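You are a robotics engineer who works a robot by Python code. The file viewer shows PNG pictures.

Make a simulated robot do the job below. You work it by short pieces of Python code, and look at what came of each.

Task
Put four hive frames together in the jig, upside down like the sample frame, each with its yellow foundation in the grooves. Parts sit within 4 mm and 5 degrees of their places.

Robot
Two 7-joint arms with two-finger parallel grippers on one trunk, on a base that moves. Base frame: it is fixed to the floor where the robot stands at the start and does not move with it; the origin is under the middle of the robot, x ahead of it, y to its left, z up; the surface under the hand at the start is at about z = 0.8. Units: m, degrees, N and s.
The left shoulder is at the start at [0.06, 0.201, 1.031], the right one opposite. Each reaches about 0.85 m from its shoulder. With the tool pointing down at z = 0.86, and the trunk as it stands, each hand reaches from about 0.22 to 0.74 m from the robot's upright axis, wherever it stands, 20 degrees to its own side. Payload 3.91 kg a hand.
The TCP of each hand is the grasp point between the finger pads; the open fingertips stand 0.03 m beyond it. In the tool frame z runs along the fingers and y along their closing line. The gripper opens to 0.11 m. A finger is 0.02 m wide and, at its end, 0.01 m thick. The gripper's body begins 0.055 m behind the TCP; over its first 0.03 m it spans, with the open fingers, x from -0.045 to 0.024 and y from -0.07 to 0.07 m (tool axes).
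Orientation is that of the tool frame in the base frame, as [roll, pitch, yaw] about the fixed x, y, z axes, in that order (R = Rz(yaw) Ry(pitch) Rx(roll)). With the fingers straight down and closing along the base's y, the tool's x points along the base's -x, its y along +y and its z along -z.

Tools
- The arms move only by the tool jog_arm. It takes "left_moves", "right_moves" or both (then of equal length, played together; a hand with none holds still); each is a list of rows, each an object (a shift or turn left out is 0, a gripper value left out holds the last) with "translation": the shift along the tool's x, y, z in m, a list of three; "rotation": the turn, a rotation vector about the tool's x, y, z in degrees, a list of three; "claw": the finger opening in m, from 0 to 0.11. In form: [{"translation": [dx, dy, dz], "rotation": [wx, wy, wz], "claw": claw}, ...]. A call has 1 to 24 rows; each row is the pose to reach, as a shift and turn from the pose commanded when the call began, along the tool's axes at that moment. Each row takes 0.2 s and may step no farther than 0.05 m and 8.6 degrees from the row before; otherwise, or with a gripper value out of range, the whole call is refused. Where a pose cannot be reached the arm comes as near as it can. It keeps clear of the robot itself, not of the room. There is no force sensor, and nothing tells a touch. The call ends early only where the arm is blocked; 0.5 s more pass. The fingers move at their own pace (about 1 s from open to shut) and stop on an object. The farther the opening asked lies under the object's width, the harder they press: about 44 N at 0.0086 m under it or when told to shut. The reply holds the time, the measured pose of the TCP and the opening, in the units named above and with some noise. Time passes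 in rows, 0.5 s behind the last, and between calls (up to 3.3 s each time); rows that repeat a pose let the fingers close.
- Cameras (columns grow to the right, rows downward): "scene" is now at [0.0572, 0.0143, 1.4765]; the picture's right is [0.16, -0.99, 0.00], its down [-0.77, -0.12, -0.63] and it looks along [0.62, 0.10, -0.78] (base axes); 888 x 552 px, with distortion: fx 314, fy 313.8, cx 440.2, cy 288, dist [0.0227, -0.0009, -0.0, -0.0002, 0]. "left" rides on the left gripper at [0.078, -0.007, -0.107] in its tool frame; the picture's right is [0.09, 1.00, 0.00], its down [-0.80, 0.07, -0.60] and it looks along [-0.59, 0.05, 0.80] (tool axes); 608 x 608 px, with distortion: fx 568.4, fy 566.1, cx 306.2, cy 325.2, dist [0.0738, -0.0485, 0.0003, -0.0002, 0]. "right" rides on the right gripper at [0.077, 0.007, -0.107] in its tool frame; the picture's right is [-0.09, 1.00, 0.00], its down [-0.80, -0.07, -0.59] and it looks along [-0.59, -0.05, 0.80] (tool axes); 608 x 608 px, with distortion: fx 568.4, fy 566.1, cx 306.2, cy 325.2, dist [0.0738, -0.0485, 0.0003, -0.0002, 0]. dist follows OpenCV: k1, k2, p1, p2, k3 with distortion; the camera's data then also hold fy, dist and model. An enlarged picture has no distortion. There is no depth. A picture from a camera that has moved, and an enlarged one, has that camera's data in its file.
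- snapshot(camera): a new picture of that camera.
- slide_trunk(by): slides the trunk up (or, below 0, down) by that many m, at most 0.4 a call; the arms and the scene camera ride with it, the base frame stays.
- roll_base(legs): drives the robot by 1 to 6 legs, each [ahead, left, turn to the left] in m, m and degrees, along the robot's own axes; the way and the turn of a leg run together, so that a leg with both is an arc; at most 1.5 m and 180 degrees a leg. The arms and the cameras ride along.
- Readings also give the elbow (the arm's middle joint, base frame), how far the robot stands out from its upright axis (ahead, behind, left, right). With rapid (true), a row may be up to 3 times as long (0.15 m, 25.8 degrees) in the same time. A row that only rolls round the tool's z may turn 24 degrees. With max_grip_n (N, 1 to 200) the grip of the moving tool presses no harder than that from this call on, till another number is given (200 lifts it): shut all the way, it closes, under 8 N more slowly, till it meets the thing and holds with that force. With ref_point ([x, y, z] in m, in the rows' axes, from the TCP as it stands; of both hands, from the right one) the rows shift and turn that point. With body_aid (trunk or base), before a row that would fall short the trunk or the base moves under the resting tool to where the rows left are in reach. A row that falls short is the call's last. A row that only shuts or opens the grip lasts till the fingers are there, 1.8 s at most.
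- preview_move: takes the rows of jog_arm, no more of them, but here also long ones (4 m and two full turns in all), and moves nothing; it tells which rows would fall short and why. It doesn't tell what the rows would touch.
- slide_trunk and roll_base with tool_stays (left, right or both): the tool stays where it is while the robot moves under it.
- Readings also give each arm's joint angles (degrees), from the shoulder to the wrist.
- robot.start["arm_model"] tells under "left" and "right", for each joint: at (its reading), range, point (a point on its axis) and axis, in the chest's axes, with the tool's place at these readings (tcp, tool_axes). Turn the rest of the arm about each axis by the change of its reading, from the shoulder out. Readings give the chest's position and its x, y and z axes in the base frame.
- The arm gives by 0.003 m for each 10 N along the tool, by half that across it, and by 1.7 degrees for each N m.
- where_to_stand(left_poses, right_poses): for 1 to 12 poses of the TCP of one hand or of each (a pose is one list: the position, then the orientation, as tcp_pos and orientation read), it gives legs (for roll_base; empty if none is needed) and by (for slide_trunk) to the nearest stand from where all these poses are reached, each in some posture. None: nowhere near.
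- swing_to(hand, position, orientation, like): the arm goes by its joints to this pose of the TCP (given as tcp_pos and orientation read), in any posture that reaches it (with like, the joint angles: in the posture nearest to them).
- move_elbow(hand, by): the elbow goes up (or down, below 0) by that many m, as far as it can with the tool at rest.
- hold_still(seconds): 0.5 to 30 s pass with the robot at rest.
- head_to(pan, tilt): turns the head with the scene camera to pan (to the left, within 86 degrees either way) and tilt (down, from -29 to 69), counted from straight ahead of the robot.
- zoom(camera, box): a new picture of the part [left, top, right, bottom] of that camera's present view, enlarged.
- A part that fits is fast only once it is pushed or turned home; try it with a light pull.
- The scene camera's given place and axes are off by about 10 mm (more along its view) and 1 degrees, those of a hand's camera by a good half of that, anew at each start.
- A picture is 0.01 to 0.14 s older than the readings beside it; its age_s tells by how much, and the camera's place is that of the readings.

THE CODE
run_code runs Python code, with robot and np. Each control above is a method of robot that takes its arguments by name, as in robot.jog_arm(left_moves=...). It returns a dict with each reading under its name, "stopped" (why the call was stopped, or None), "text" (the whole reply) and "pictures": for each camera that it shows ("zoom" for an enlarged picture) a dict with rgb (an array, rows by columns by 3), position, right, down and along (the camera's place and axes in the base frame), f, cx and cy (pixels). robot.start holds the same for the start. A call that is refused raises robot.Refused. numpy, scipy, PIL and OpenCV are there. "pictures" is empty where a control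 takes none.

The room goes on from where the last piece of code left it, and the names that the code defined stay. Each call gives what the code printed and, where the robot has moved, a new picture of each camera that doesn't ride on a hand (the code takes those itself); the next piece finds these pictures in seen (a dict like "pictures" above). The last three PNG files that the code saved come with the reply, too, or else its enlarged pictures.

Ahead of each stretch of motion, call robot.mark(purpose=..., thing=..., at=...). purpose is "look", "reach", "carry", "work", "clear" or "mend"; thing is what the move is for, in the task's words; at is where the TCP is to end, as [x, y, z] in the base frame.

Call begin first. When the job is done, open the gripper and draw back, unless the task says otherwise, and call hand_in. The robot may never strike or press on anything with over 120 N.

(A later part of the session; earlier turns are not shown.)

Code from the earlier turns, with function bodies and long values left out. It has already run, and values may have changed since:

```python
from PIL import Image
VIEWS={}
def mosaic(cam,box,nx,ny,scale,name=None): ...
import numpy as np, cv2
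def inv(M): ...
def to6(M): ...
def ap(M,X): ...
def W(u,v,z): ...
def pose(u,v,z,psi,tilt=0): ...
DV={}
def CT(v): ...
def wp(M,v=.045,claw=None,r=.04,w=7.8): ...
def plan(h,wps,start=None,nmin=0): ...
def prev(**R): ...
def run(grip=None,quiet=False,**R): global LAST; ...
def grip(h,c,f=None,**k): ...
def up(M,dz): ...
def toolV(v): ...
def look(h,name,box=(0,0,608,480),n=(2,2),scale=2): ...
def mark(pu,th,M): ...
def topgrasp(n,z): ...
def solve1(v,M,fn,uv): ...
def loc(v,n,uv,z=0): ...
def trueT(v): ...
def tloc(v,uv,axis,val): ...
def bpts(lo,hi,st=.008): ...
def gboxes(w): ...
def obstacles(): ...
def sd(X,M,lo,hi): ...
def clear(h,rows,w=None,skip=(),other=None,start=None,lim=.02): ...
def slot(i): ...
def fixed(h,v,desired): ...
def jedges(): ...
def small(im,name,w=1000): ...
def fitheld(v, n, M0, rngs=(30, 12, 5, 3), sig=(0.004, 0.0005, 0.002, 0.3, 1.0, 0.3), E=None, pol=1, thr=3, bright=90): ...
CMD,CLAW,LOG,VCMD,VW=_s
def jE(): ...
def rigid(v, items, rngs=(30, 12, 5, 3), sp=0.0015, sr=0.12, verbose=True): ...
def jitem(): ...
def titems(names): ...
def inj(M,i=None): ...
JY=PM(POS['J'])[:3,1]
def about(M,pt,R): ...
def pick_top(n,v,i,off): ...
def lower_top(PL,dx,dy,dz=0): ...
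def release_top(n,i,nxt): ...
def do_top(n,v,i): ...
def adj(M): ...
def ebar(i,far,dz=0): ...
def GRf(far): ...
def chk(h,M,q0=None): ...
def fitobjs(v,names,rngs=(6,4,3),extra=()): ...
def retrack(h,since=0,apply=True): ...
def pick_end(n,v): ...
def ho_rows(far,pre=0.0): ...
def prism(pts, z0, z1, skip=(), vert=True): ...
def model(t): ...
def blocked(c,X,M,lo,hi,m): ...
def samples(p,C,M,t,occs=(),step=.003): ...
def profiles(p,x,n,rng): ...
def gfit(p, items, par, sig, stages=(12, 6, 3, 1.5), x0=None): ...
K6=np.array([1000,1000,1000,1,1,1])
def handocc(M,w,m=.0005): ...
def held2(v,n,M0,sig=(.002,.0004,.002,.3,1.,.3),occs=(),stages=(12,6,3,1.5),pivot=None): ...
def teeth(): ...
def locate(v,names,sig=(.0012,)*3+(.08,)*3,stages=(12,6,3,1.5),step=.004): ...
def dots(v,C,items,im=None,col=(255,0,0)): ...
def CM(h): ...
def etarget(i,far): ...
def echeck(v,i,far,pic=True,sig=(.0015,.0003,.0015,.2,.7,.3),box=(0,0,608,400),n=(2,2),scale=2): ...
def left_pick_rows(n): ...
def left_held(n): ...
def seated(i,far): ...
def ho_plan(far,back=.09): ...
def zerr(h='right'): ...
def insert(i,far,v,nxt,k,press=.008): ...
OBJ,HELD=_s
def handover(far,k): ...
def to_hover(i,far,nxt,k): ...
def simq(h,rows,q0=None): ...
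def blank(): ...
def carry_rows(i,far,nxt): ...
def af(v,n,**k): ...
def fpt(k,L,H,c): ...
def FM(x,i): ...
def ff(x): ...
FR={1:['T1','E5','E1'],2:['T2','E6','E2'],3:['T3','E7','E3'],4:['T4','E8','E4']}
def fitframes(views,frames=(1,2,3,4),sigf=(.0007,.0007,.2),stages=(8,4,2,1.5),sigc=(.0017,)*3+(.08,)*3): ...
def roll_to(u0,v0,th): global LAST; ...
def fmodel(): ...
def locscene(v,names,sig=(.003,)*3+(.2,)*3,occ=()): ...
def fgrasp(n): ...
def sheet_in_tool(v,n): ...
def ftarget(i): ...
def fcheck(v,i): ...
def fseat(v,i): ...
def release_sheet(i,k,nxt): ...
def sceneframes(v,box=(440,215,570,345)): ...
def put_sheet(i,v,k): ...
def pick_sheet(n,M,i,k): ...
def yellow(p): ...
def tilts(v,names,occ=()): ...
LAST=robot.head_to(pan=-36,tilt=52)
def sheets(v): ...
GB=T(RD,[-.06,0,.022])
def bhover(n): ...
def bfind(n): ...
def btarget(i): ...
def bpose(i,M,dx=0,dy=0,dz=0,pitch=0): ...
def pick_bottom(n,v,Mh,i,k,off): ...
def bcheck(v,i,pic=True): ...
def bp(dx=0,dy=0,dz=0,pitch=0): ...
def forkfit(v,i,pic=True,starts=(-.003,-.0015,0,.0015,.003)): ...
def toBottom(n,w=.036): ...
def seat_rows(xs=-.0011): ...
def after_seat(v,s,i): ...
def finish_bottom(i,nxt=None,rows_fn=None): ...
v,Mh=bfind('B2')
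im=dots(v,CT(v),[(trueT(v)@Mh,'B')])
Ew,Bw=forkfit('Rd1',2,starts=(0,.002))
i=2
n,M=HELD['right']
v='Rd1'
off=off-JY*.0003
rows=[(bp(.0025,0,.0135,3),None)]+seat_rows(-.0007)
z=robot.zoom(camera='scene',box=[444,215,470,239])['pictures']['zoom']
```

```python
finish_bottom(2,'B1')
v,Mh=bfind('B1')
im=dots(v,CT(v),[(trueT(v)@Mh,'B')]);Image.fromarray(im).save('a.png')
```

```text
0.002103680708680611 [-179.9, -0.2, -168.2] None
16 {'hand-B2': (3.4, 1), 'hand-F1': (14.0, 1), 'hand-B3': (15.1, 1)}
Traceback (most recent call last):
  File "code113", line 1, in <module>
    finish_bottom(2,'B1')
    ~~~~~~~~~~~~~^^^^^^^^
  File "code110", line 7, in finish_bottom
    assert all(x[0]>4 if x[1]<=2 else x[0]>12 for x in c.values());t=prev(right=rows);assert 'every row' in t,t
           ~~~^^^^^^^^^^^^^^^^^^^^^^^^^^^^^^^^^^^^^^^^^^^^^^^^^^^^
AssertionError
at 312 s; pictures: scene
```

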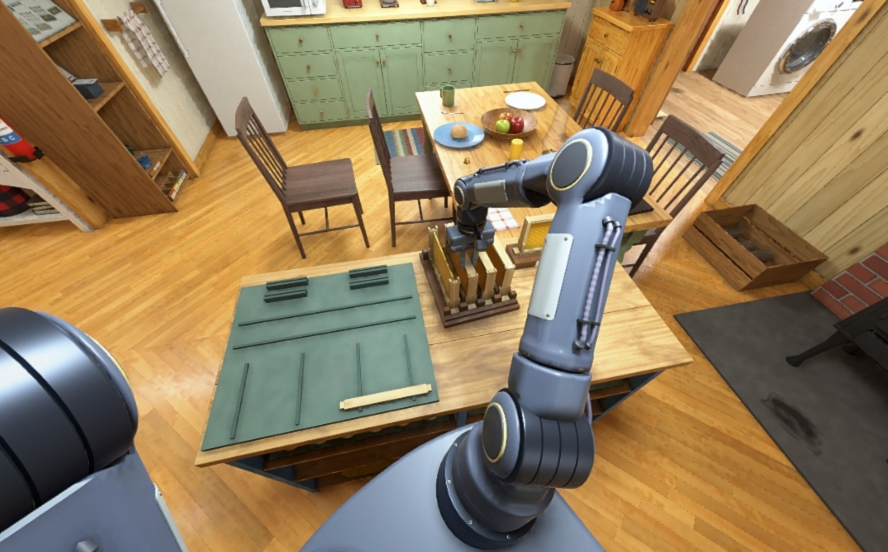

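```python
rows=toBottom('B1');t=prev(right=rows);assert 'every row' in t,t
mark('clear','bottom bar 2',up(CMD['right'],.06));grip('right',.036,quiet=True)
mark('reach','bottom bar 1',OBJ['B1']@GB);run(right=rows,quiet=True);print(LAST['stopped'],LAST['right_width'])
v,Mh=bfind('B1')
im=dots(v,CT(v),[(trueT(v)@Mh,'B')]);Image.fromarray(im).save('a.png')
```

```text
None 0.0359
RB1 cam-cmd [-2.08  1.19  2.27] [-0.03  0.04  0.38]
RB1 dv [-0.84 -1.17  0.72  0.02  0.03 -0.06] sd [0.27 0.41 0.59] n 62 q0.95 true-cmd [-1.37  0.58  0.97] [-0.03  0.06  0.32]
RB1 held B1 [ 0.    0.01 -0.02  0.   -0.    0.03] sd [0.08 0.06 0.19 0.03 0.03 0.05] n 70 q0.96
[ 0.52 -1.39 50.95  0.03 -0.06 -0.29]
at 317 s; pictures: scene, a.png
```

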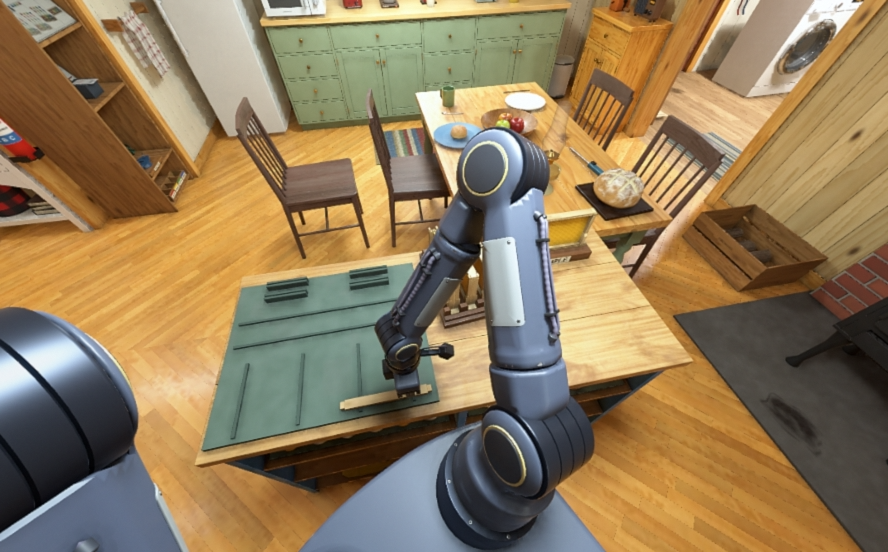

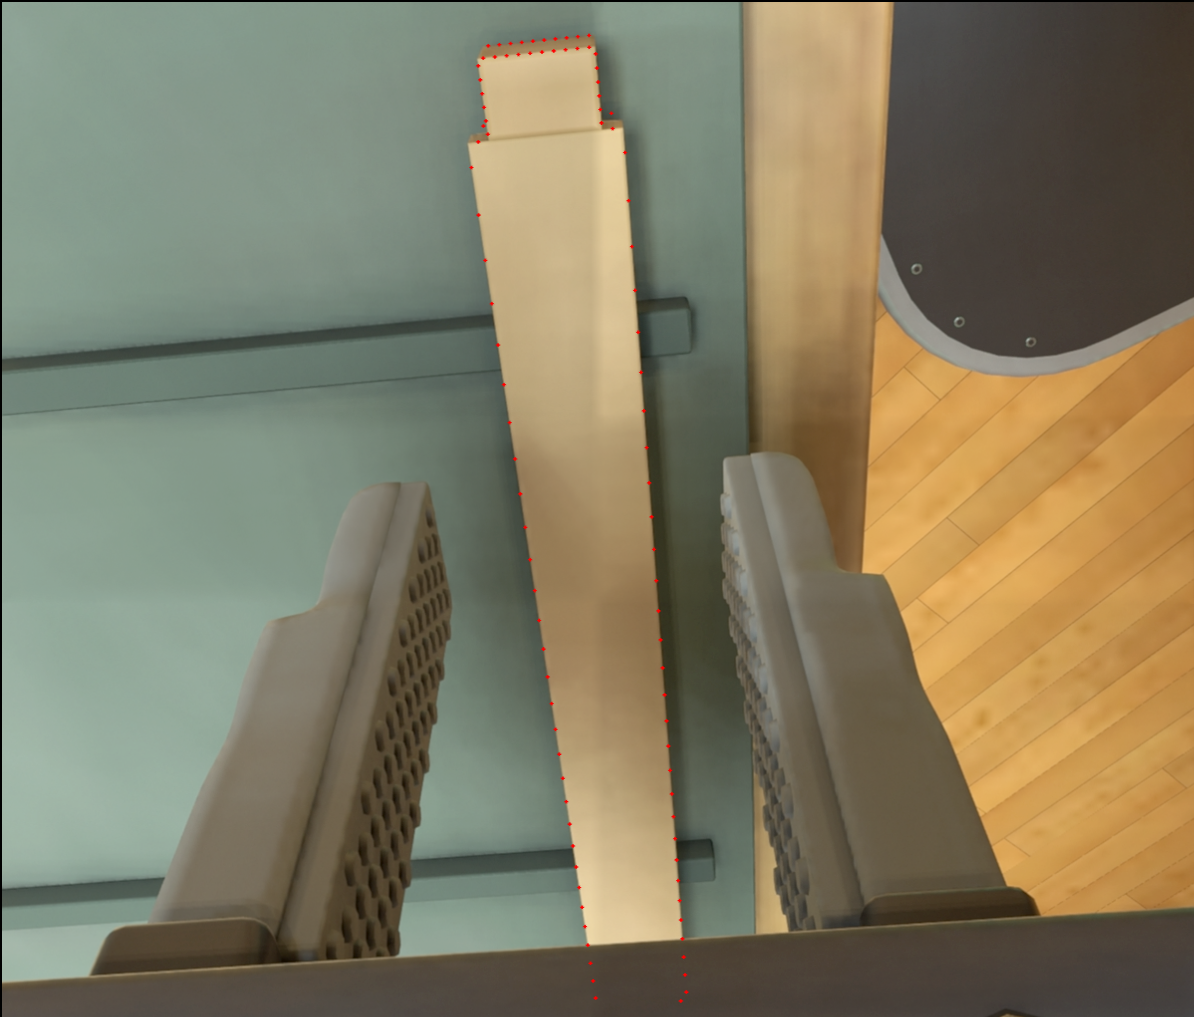

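```python
pick_bottom('B1',v,Mh,1,1,W(.0003,-.003,0));print(LAST['stopped'],LAST['right_width'])
fk_,bs=bcheck('Re1',1,pic=False);Ew,Bw=forkfit('Re1',1,starts=(0,.002))
print('bar in fork frame',np.round(ap(inv(Ew),ap(Bw,[[-.0996,0,-.01],[.0996,0,-.01]]))*1000,2))
mosaic('scene',[412,210,525,332],2,2,6,'S19');Image.fromarray(VIEWS['S19']['rgb']).save('b.png')
```

```text
RB1g cam-cmd [-0.08  1.34  1.24] [-0.26  0.08 -0.2 ]
RB1g held B1 [-0.23 -0.06 -0.01  0.   -0.01 -0.24] sd [0.13 0.05 0.41 0.05 0.22 0.05] n 52 q0.77
16 {'B1-E1': (4.5, 16), 'B1-F2': (12.0, 16), 'B1-mat': (12.6, 1), 'hand-mat': (14.6, 1), 'B1-E5': (15.6, 16), 'hand-F2': (16.9, 16)}
right t 323.7 uvz [ 0.6675 -0.2259  1.0011] err [-1.  -0.4  1.9] [-0.1  0.2  0. ] w 0.0208 [28.2, 33.2, 12.6, 89.0, -32.8, 53.4, 20.1]
None 0.0208
Re1 cam-cmd [-0.24 -0.39  1.95] [0.01 0.03 0.16]
Re1 held B1 [ 0.04  0.01 -0.05  0.   -0.08  0.  ] sd [0.13 0.05 0.41 0.05 0.22 0.07] n 44 q0.82
Re1 dv [-0.83  0.04  0.69  0.2   0.01  0.01] sd [0.15 0.2  0.21] n 157 q0.68 true-cmd [-0.13 -1.2   1.15] [-0.01  0.22  0.16]
fork inner face [-99.35  -0.59 121.36] 69 0.72 shoulders [[-97.51, 1.96, 132.3], [101.44, 1.38, 142.23]] roll 0.02
0 97 97 0.74 [-99.5   -0.49 122.68] [0.33 0.04 0.08]
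0.002 96 96 0.8 [-99.51  -0.49 122.72] [0.32 0.04 0.08]
bar in fork frame [[130.61  -2.45   2.01]
 [140.19  -2.1  200.98]]
at 324 s; pictures: scene, a.png, b.png
```

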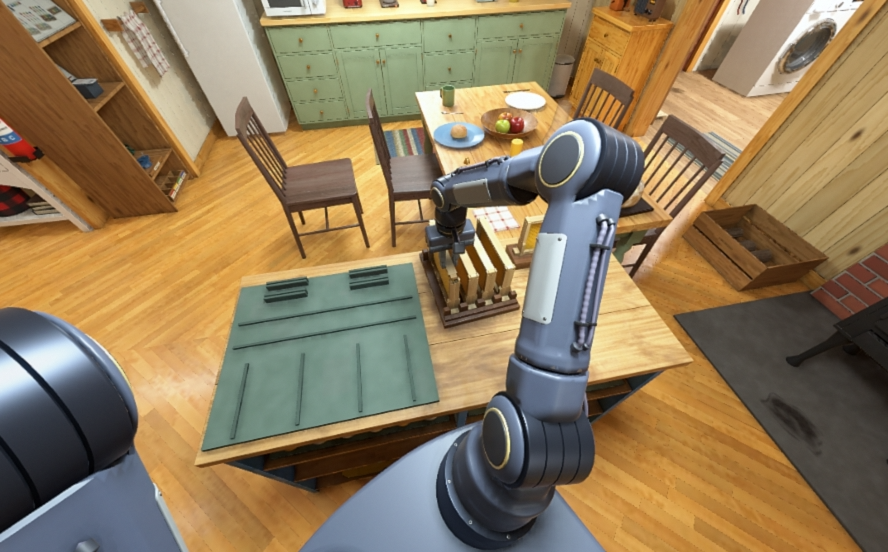

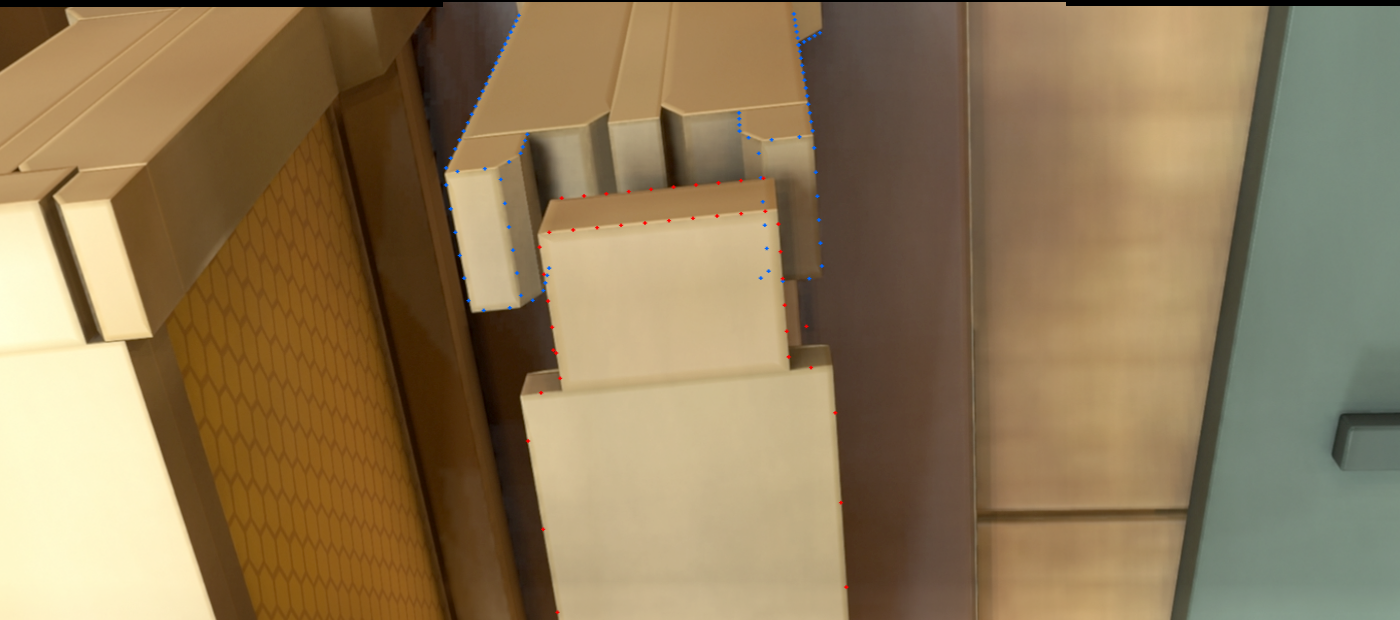

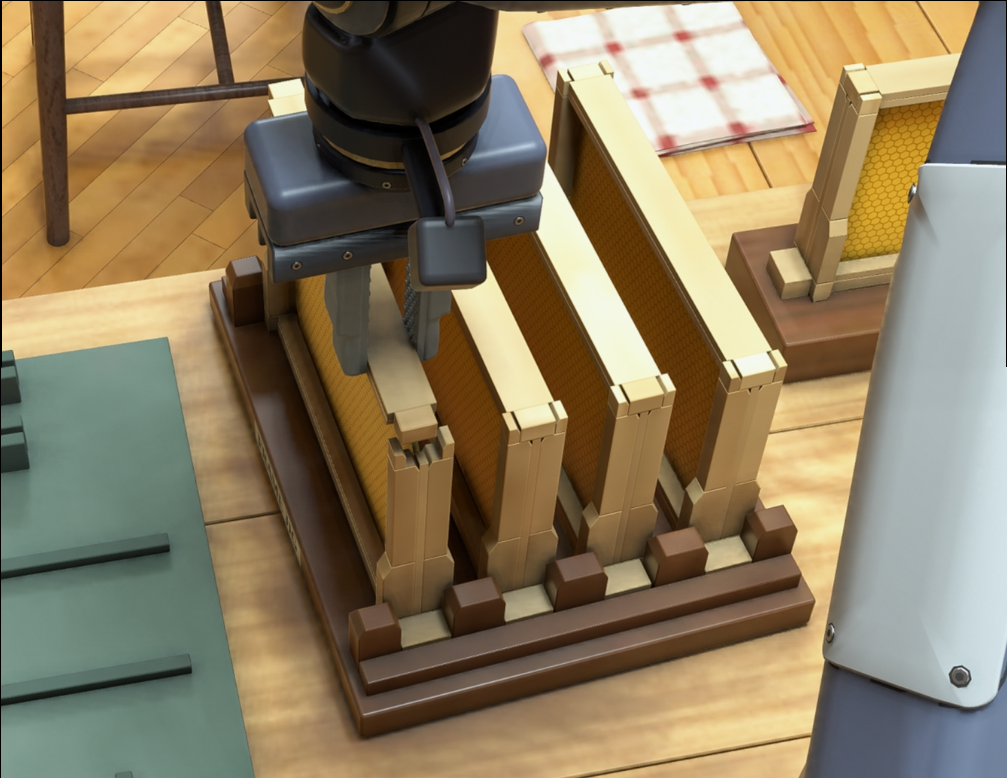

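```python
i=1;n,M=HELD['right'];v='Re1';off=trueT(v)[:3,3]-VCMD[v][:3,3];off[2]=0.0005;off=off+JY*.0006
rows=[(bp(.0026,0,.0142,3),None),(bp(.0024,0,.013,3),None)]+seat_rows(-.001);print(np.round(to6(inv(CMD['right'])@rows[0][0])*K6,2))
mark('carry','bottom bar 1',bpose(i,M));run(right=rows,quiet=True)
print(zerr(),LAST['right_orientation'],LAST['stopped'])
look('right','Re2',n=(3,2),scale=3,box=(0,0,608,400));Image.fromarray(VIEWS['Re2']['rgb'][:620,150:1550]).save('a.png')
mosaic('scene',[412,210,525,332],2,2,6,'S20');Image.fromarray(VIEWS['S20']['rgb']).save('b.png')
z=robot.zoom(camera='scene',box=[422,218,448,242])['pictures']['zoom'];Image.fromarray(z['rgb']).save('c.png')
```

```text
[-0.36 -2.44  1.37 -0.    0.08 -0.  ]
0.0026354520146514293 [-179.9, -0.1, -168.4] None
Re2 cam-cmd [-1.17  0.16  2.39] [ 0.11 -0.14  0.16]
at 326 s; pictures: scene, a.png, b.png, c.png
```

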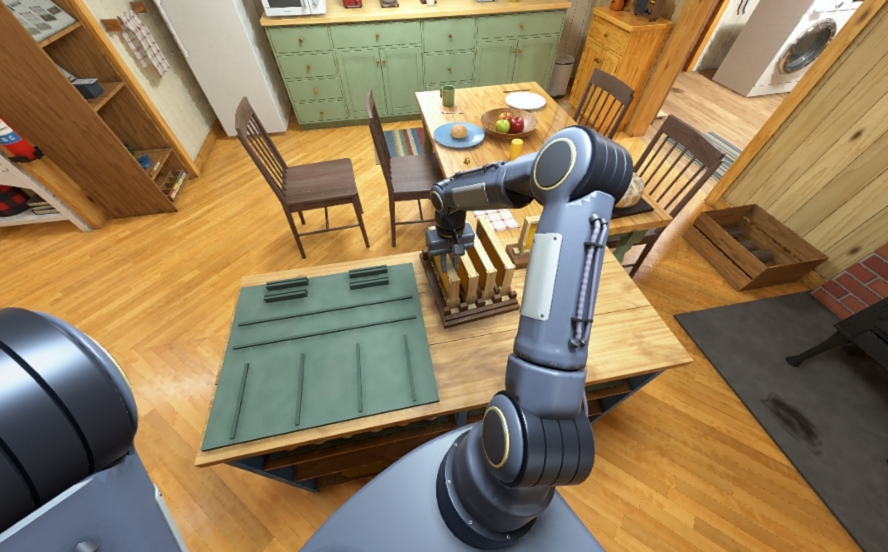

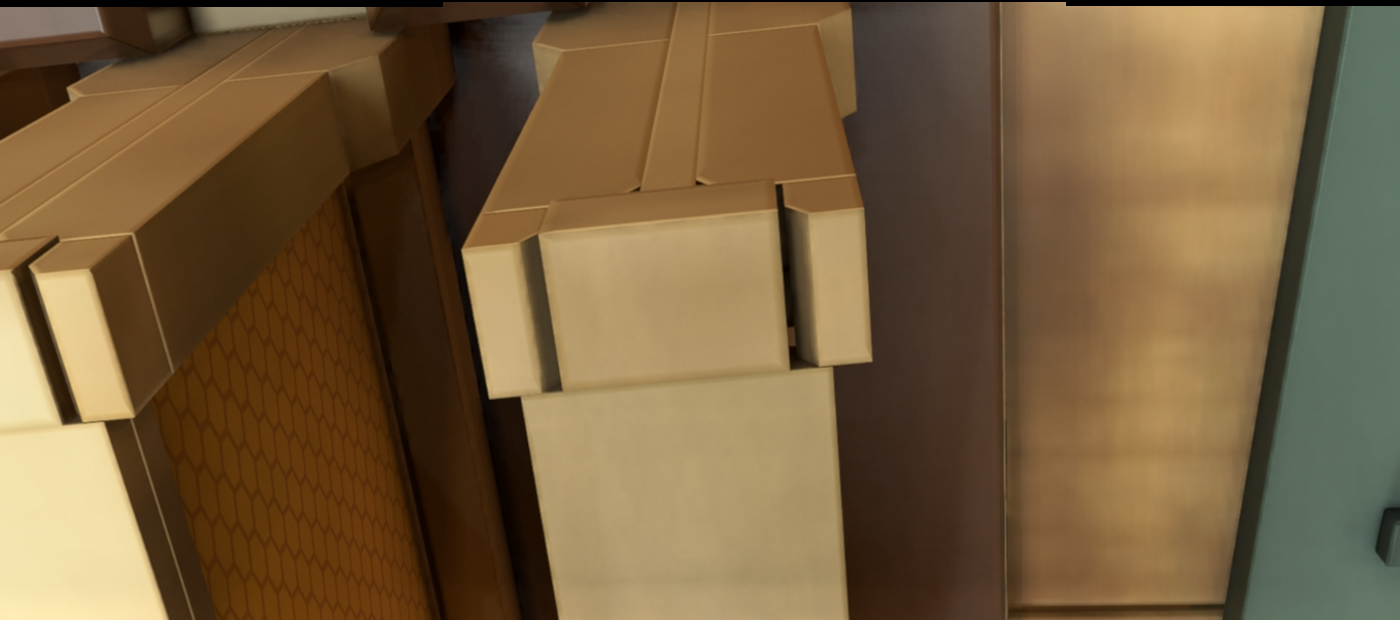

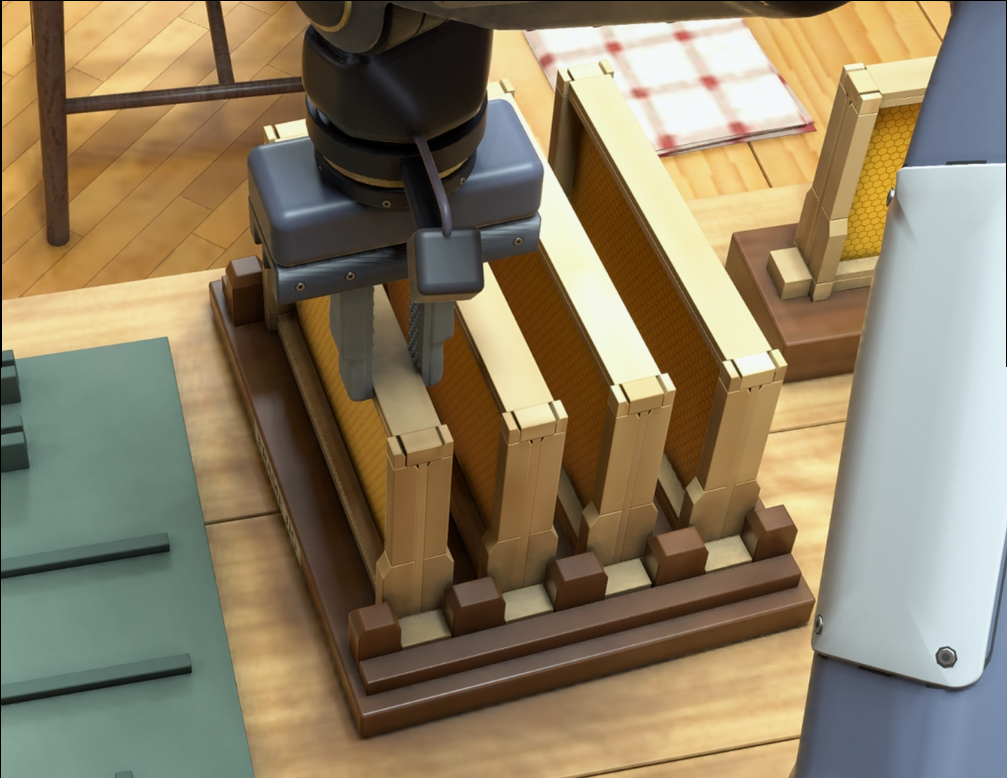

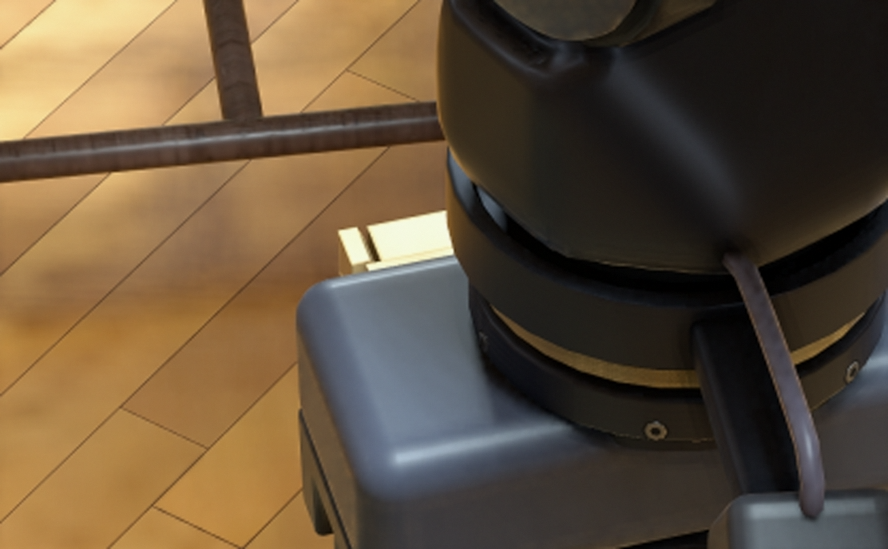

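```python
off=off-JY*.0004
def away():
    S=CMD['right'];return plan('right',[wp(up(S,.02),v=.025,r=.005),wp(up(S,.07),r=.04),wp(pose(.47,-.46,1.09,12.1),v=.04)])
rows=away();print(len(rows),clear('right',rows,w=.036,lim=.03),prev(right=rows)[:200])
mark('work','bottom bar 1',bpose(1,M))
run(right=[(bp(-.0002,0,-.002,-.5),None),(bp(0,0,-.004,-.8),None),(bp(0,0,-.004,-.8),None),(bp(0,0,-.0003,-.1),None)],quiet=True);print(zerr(),LAST['right_orientation'],LAST['stopped'])
OBJ['B1']=btarget(1);FR[1].append('B1');HELD['right']=None
rows=away();c=clear('right',rows,w=.036,lim=.02);print(c);t=prev(right=rows);assert 'every row' in t,t
assert all(x[1]<=2 or x[0]>15 for x in c.values())
mark('clear','bottom bar 1',rows[-1][0]);grip('right',.036,quiet=True);run(right=rows);
mosaic('scene',[412,210,525,332],2,2,6,'S21');Image.fromarray(VIEWS['S21']['rgb']).save('a.png')
```

```text
11 {'B1-E1': (-2.3, 1), 'B1-E5': (-1.9, 1), 'B1-F2': (3.3, 1), 'hand-B2': (13.9, 1), 'hand-F2': (16.7, 1), 'hand-F1': (24.0, 1), 'B1-E6': (28.5, 1), 'B1-E2': (28.9, 1), 'hand-E1': (29.8, 1)} every row is in reach
0.0026354520146514293 [180.0, -0.1, -168.2] None
{'hand-B1': (5.9, 1), 'hand-B2': (14.3, 1), 'hand-F2': (16.3, 1)}
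right t 330.5 uvz [ 0.4699 -0.4606  1.0911] err [-0.1 -0.6  1.1] [-0.2 -0.3  0.2] w 0.0359 [58.8, -1.8, 0.9, 107.7, -12.0, 57.5, -40.3]
at 330 s; pictures: scene, a.png
```

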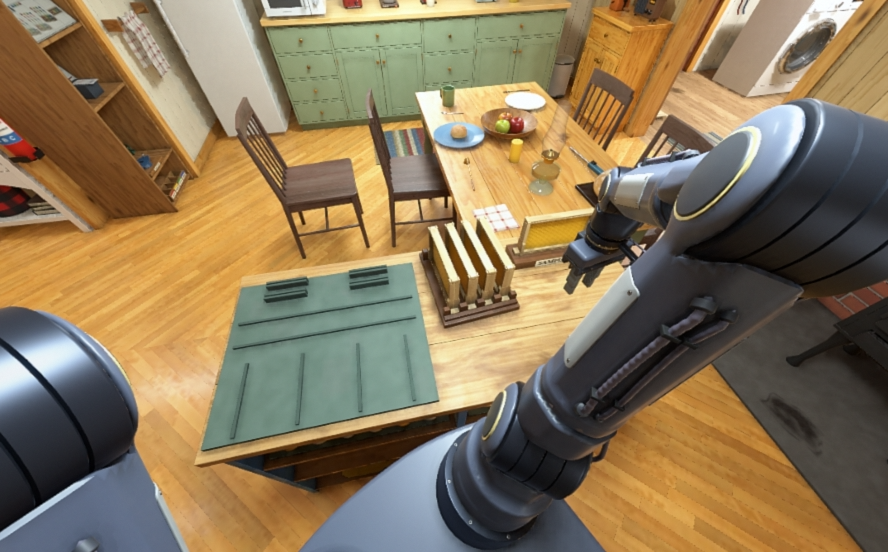

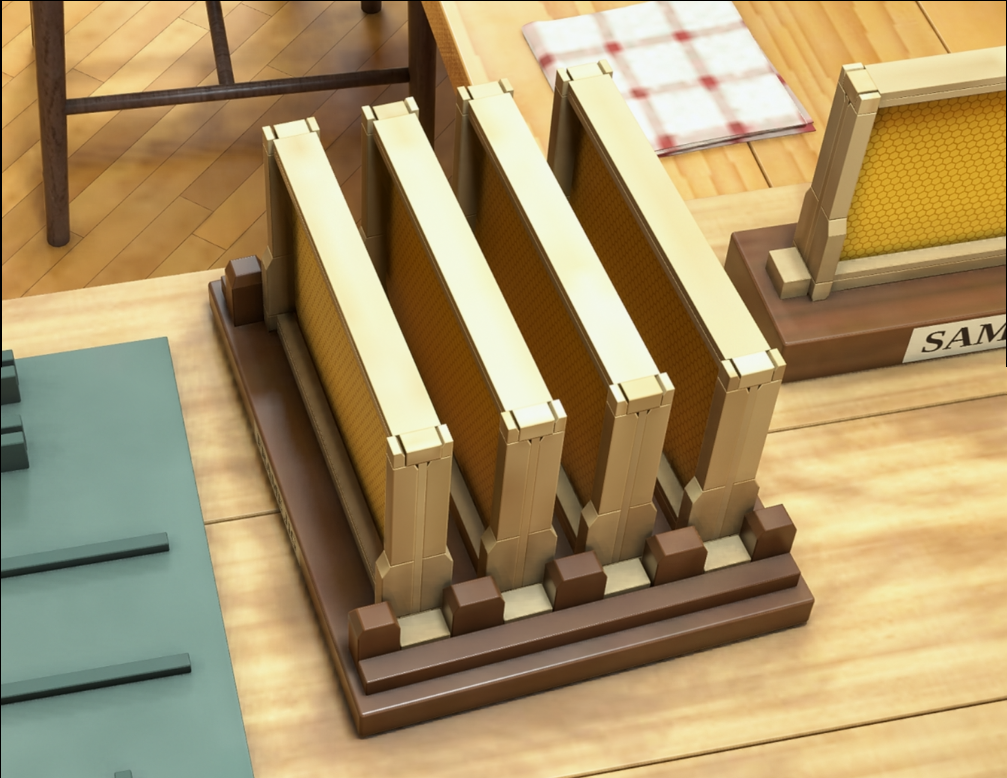

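```python
ims=[]
for box in ([438,262,478,316],[476,252,520,306],[424,214,464,254],[460,212,500,252]):
    pass
a=robot.zoom(camera='scene',box=[424,213,494,256])['pictures']['zoom']['rgb'];Image.fromarray(a).save('a.png')
b=robot.zoom(camera='scene',box=[438,255,522,315])['pictures']['zoom']['rgb'];Image.fromarray(b).save('b.png')
c=robot.zoom(camera='scene',box=[500,205,600,272])['pictures']['zoom']['rgb'];Image.fromarray(c).save('c.png')
```

```text
at 330 s; pictures: a.png, b.png, c.png
```

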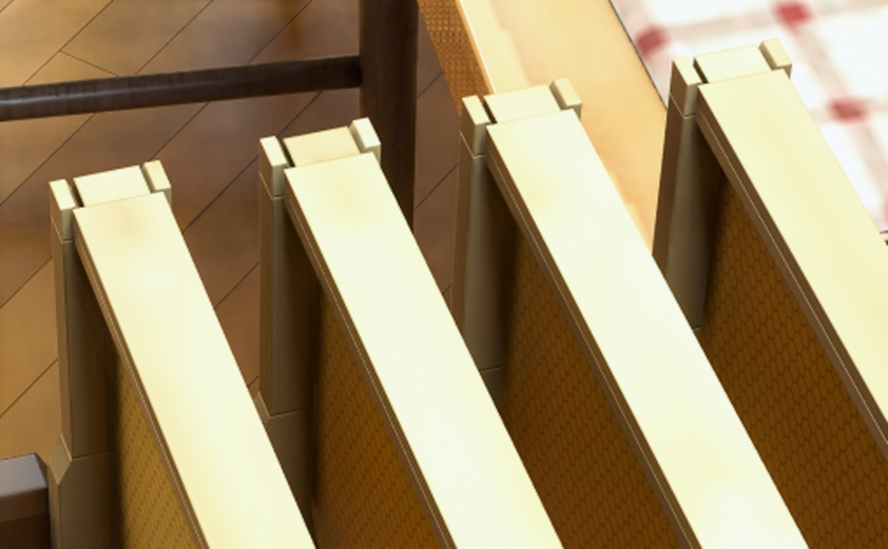

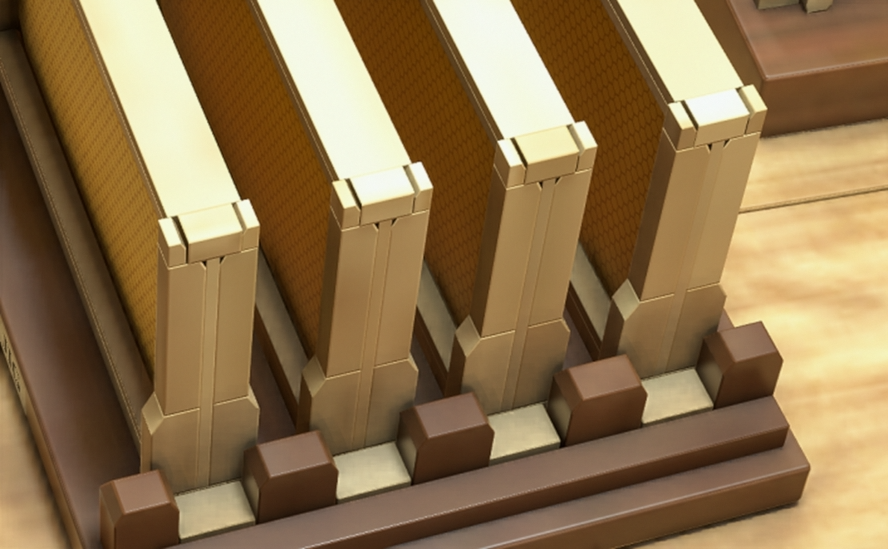

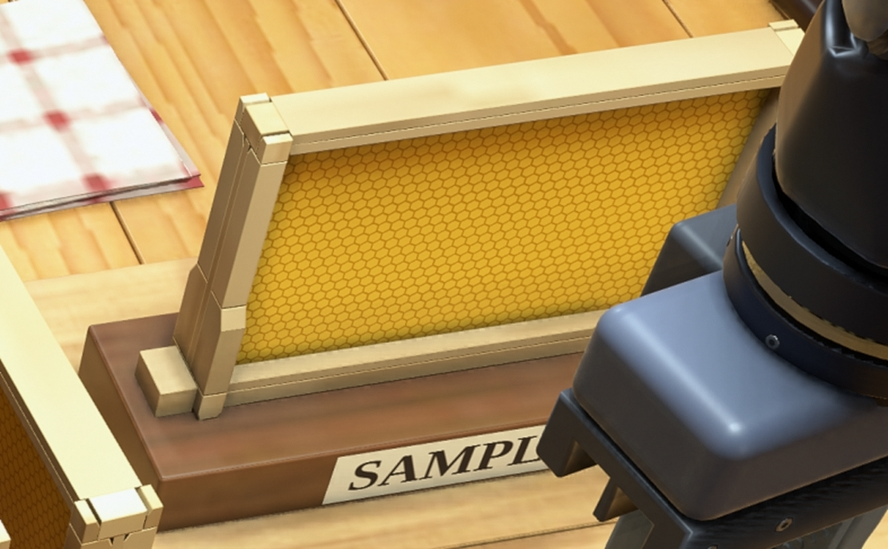

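```python
DV['S21']=DV['S12'].copy() if 'S12' in DV else np.zeros(6)
names=[n for i in FR for n in FR[i] if n[0] in 'TEB']
locscene('S21',names)
tilts('S21',[n for i in FR for n in FR[i] if n[0]=='E']);sheets('S21')
for i in FR: print(i,inj(OBJ[f'T{i}'],i))
im=dots('S21',CT('S21'),[(OBJ[n],n[0]) for n in names if n[0] in 'EB']);Image.fromarray(im).save('a.png')
```

```text
S21 [-1.53 -1.17 -2.09 -0.11  0.11 -0.02] 1241 0.84
E5 top shift (up,across,inward) [ 0.15 -0.24 -0.76] [ 0.18 -0.27  0.02  0.02  0.37  0.01] sd [0.3  0.51 0.18] 133 0.79
E1 top shift (up,across,inward) [0.06 0.36 0.41] [ 0.05  0.05 -0.01  0.04 -0.2   0.15] sd [0.29 0.35 0.18] 140 0.91
E6 top shift (up,across,inward) [ 0.05  0.01 -0.7 ] [ 0.08 -0.12  0.02 -0.01  0.34  0.06] sd [0.3  0.51 0.21] 99 0.73
E2 top shift (up,across,inward) [-0.19 -0.32 -0.46] [-0.17 -0.11 -0.05 -0.03  0.19 -0.1 ] sd [0.29 0.34 0.19] 139 0.93
E7 top shift (up,across,inward) [ 0.02 -0.02 -0.28] [ 0.03 -0.02 -0.   -0.02  0.13 -0.  ] sd [0.3  0.5  0.23] 77 0.76
E3 top shift (up,across,inward) [-0.1  -0.    0.02] [-0.1   0.04 -0.1  -0.02 -0.06 -0.02] sd [0.29 0.33 0.2 ] 141 0.92
E8 top shift (up,across,inward) [ 0.07 -0.05 -0.73] [ 0.1   0.02 -0.04 -0.02  0.33 -0.03] sd [0.3  0.49 0.24] 70 0.87
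E4 top shift (up,across,inward) [0.08 0.18 0.57] [ 0.06 -0.01  0.01 -0.01 -0.26  0.09] sd [0.29 0.32 0.21] 138 0.94
1 F2 [0. 0. 0. 0. 0. 0.] sd [1.   0.4  2.   0.1  0.7  0.15] 0 0
1 B1 [-0.27 -0.25  1.05 -0.01 -0.09  0.05] sd [0.75 0.25 0.85 0.1  0.25 0.11] 120 0.96
2 F1 [0. 0. 0. 0. 0. 0.] sd [1.   0.4  2.   0.1  0.7  0.15] 0 0
2 B2 [ 0.02  0.14 -0.66 -0.01 -0.25  0.01] sd [0.7  0.28 0.77 0.1  0.24 0.11] 120 0.95
3 F4 [0. 0. 0. 0. 0. 0.] sd [1.   0.4  2.   0.1  0.7  0.15] 0 0
3 B3 [-0.02  0.07 -0.35 -0.01 -0.1   0.01] sd [0.66 0.31 0.7  0.1  0.23 0.12] 120 0.95
4 F3 [0. 0. 0. 0. 0. 0.] sd [1.   0.4  2.   0.1  0.7  0.15] 0 0
4 B4 [ 0.13  0.04  0.27 -0.01 -0.08  0.02] sd [0.63 0.33 0.64 0.1  0.23 0.12] 120 0.91
1 [-0.8  -0.36 14.    0.    0.   -0.12]
2 [-0.27 -0.9  14.    0.    0.    0.01]
3 [ 0.44  0.35 14.    0.    0.    0.08]
4 [-0.94 -0.71 14.    0.    0.   -0.03]
at 330 s; pictures: a.png
```

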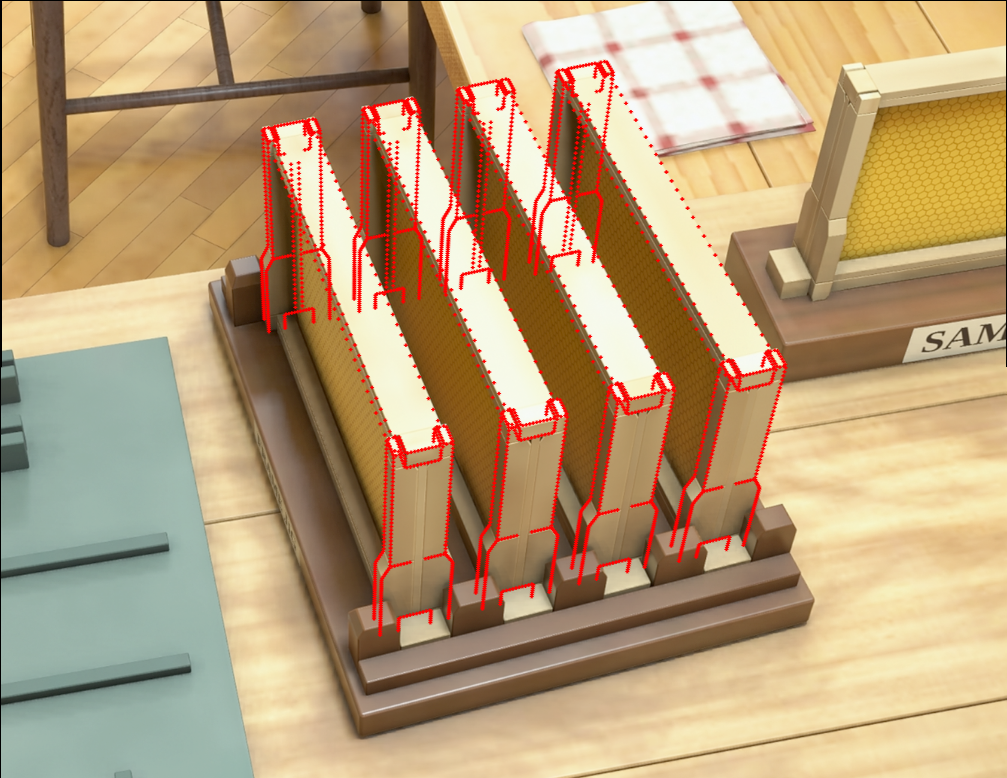

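Request:
hand_in()

```text
Handed in.
```

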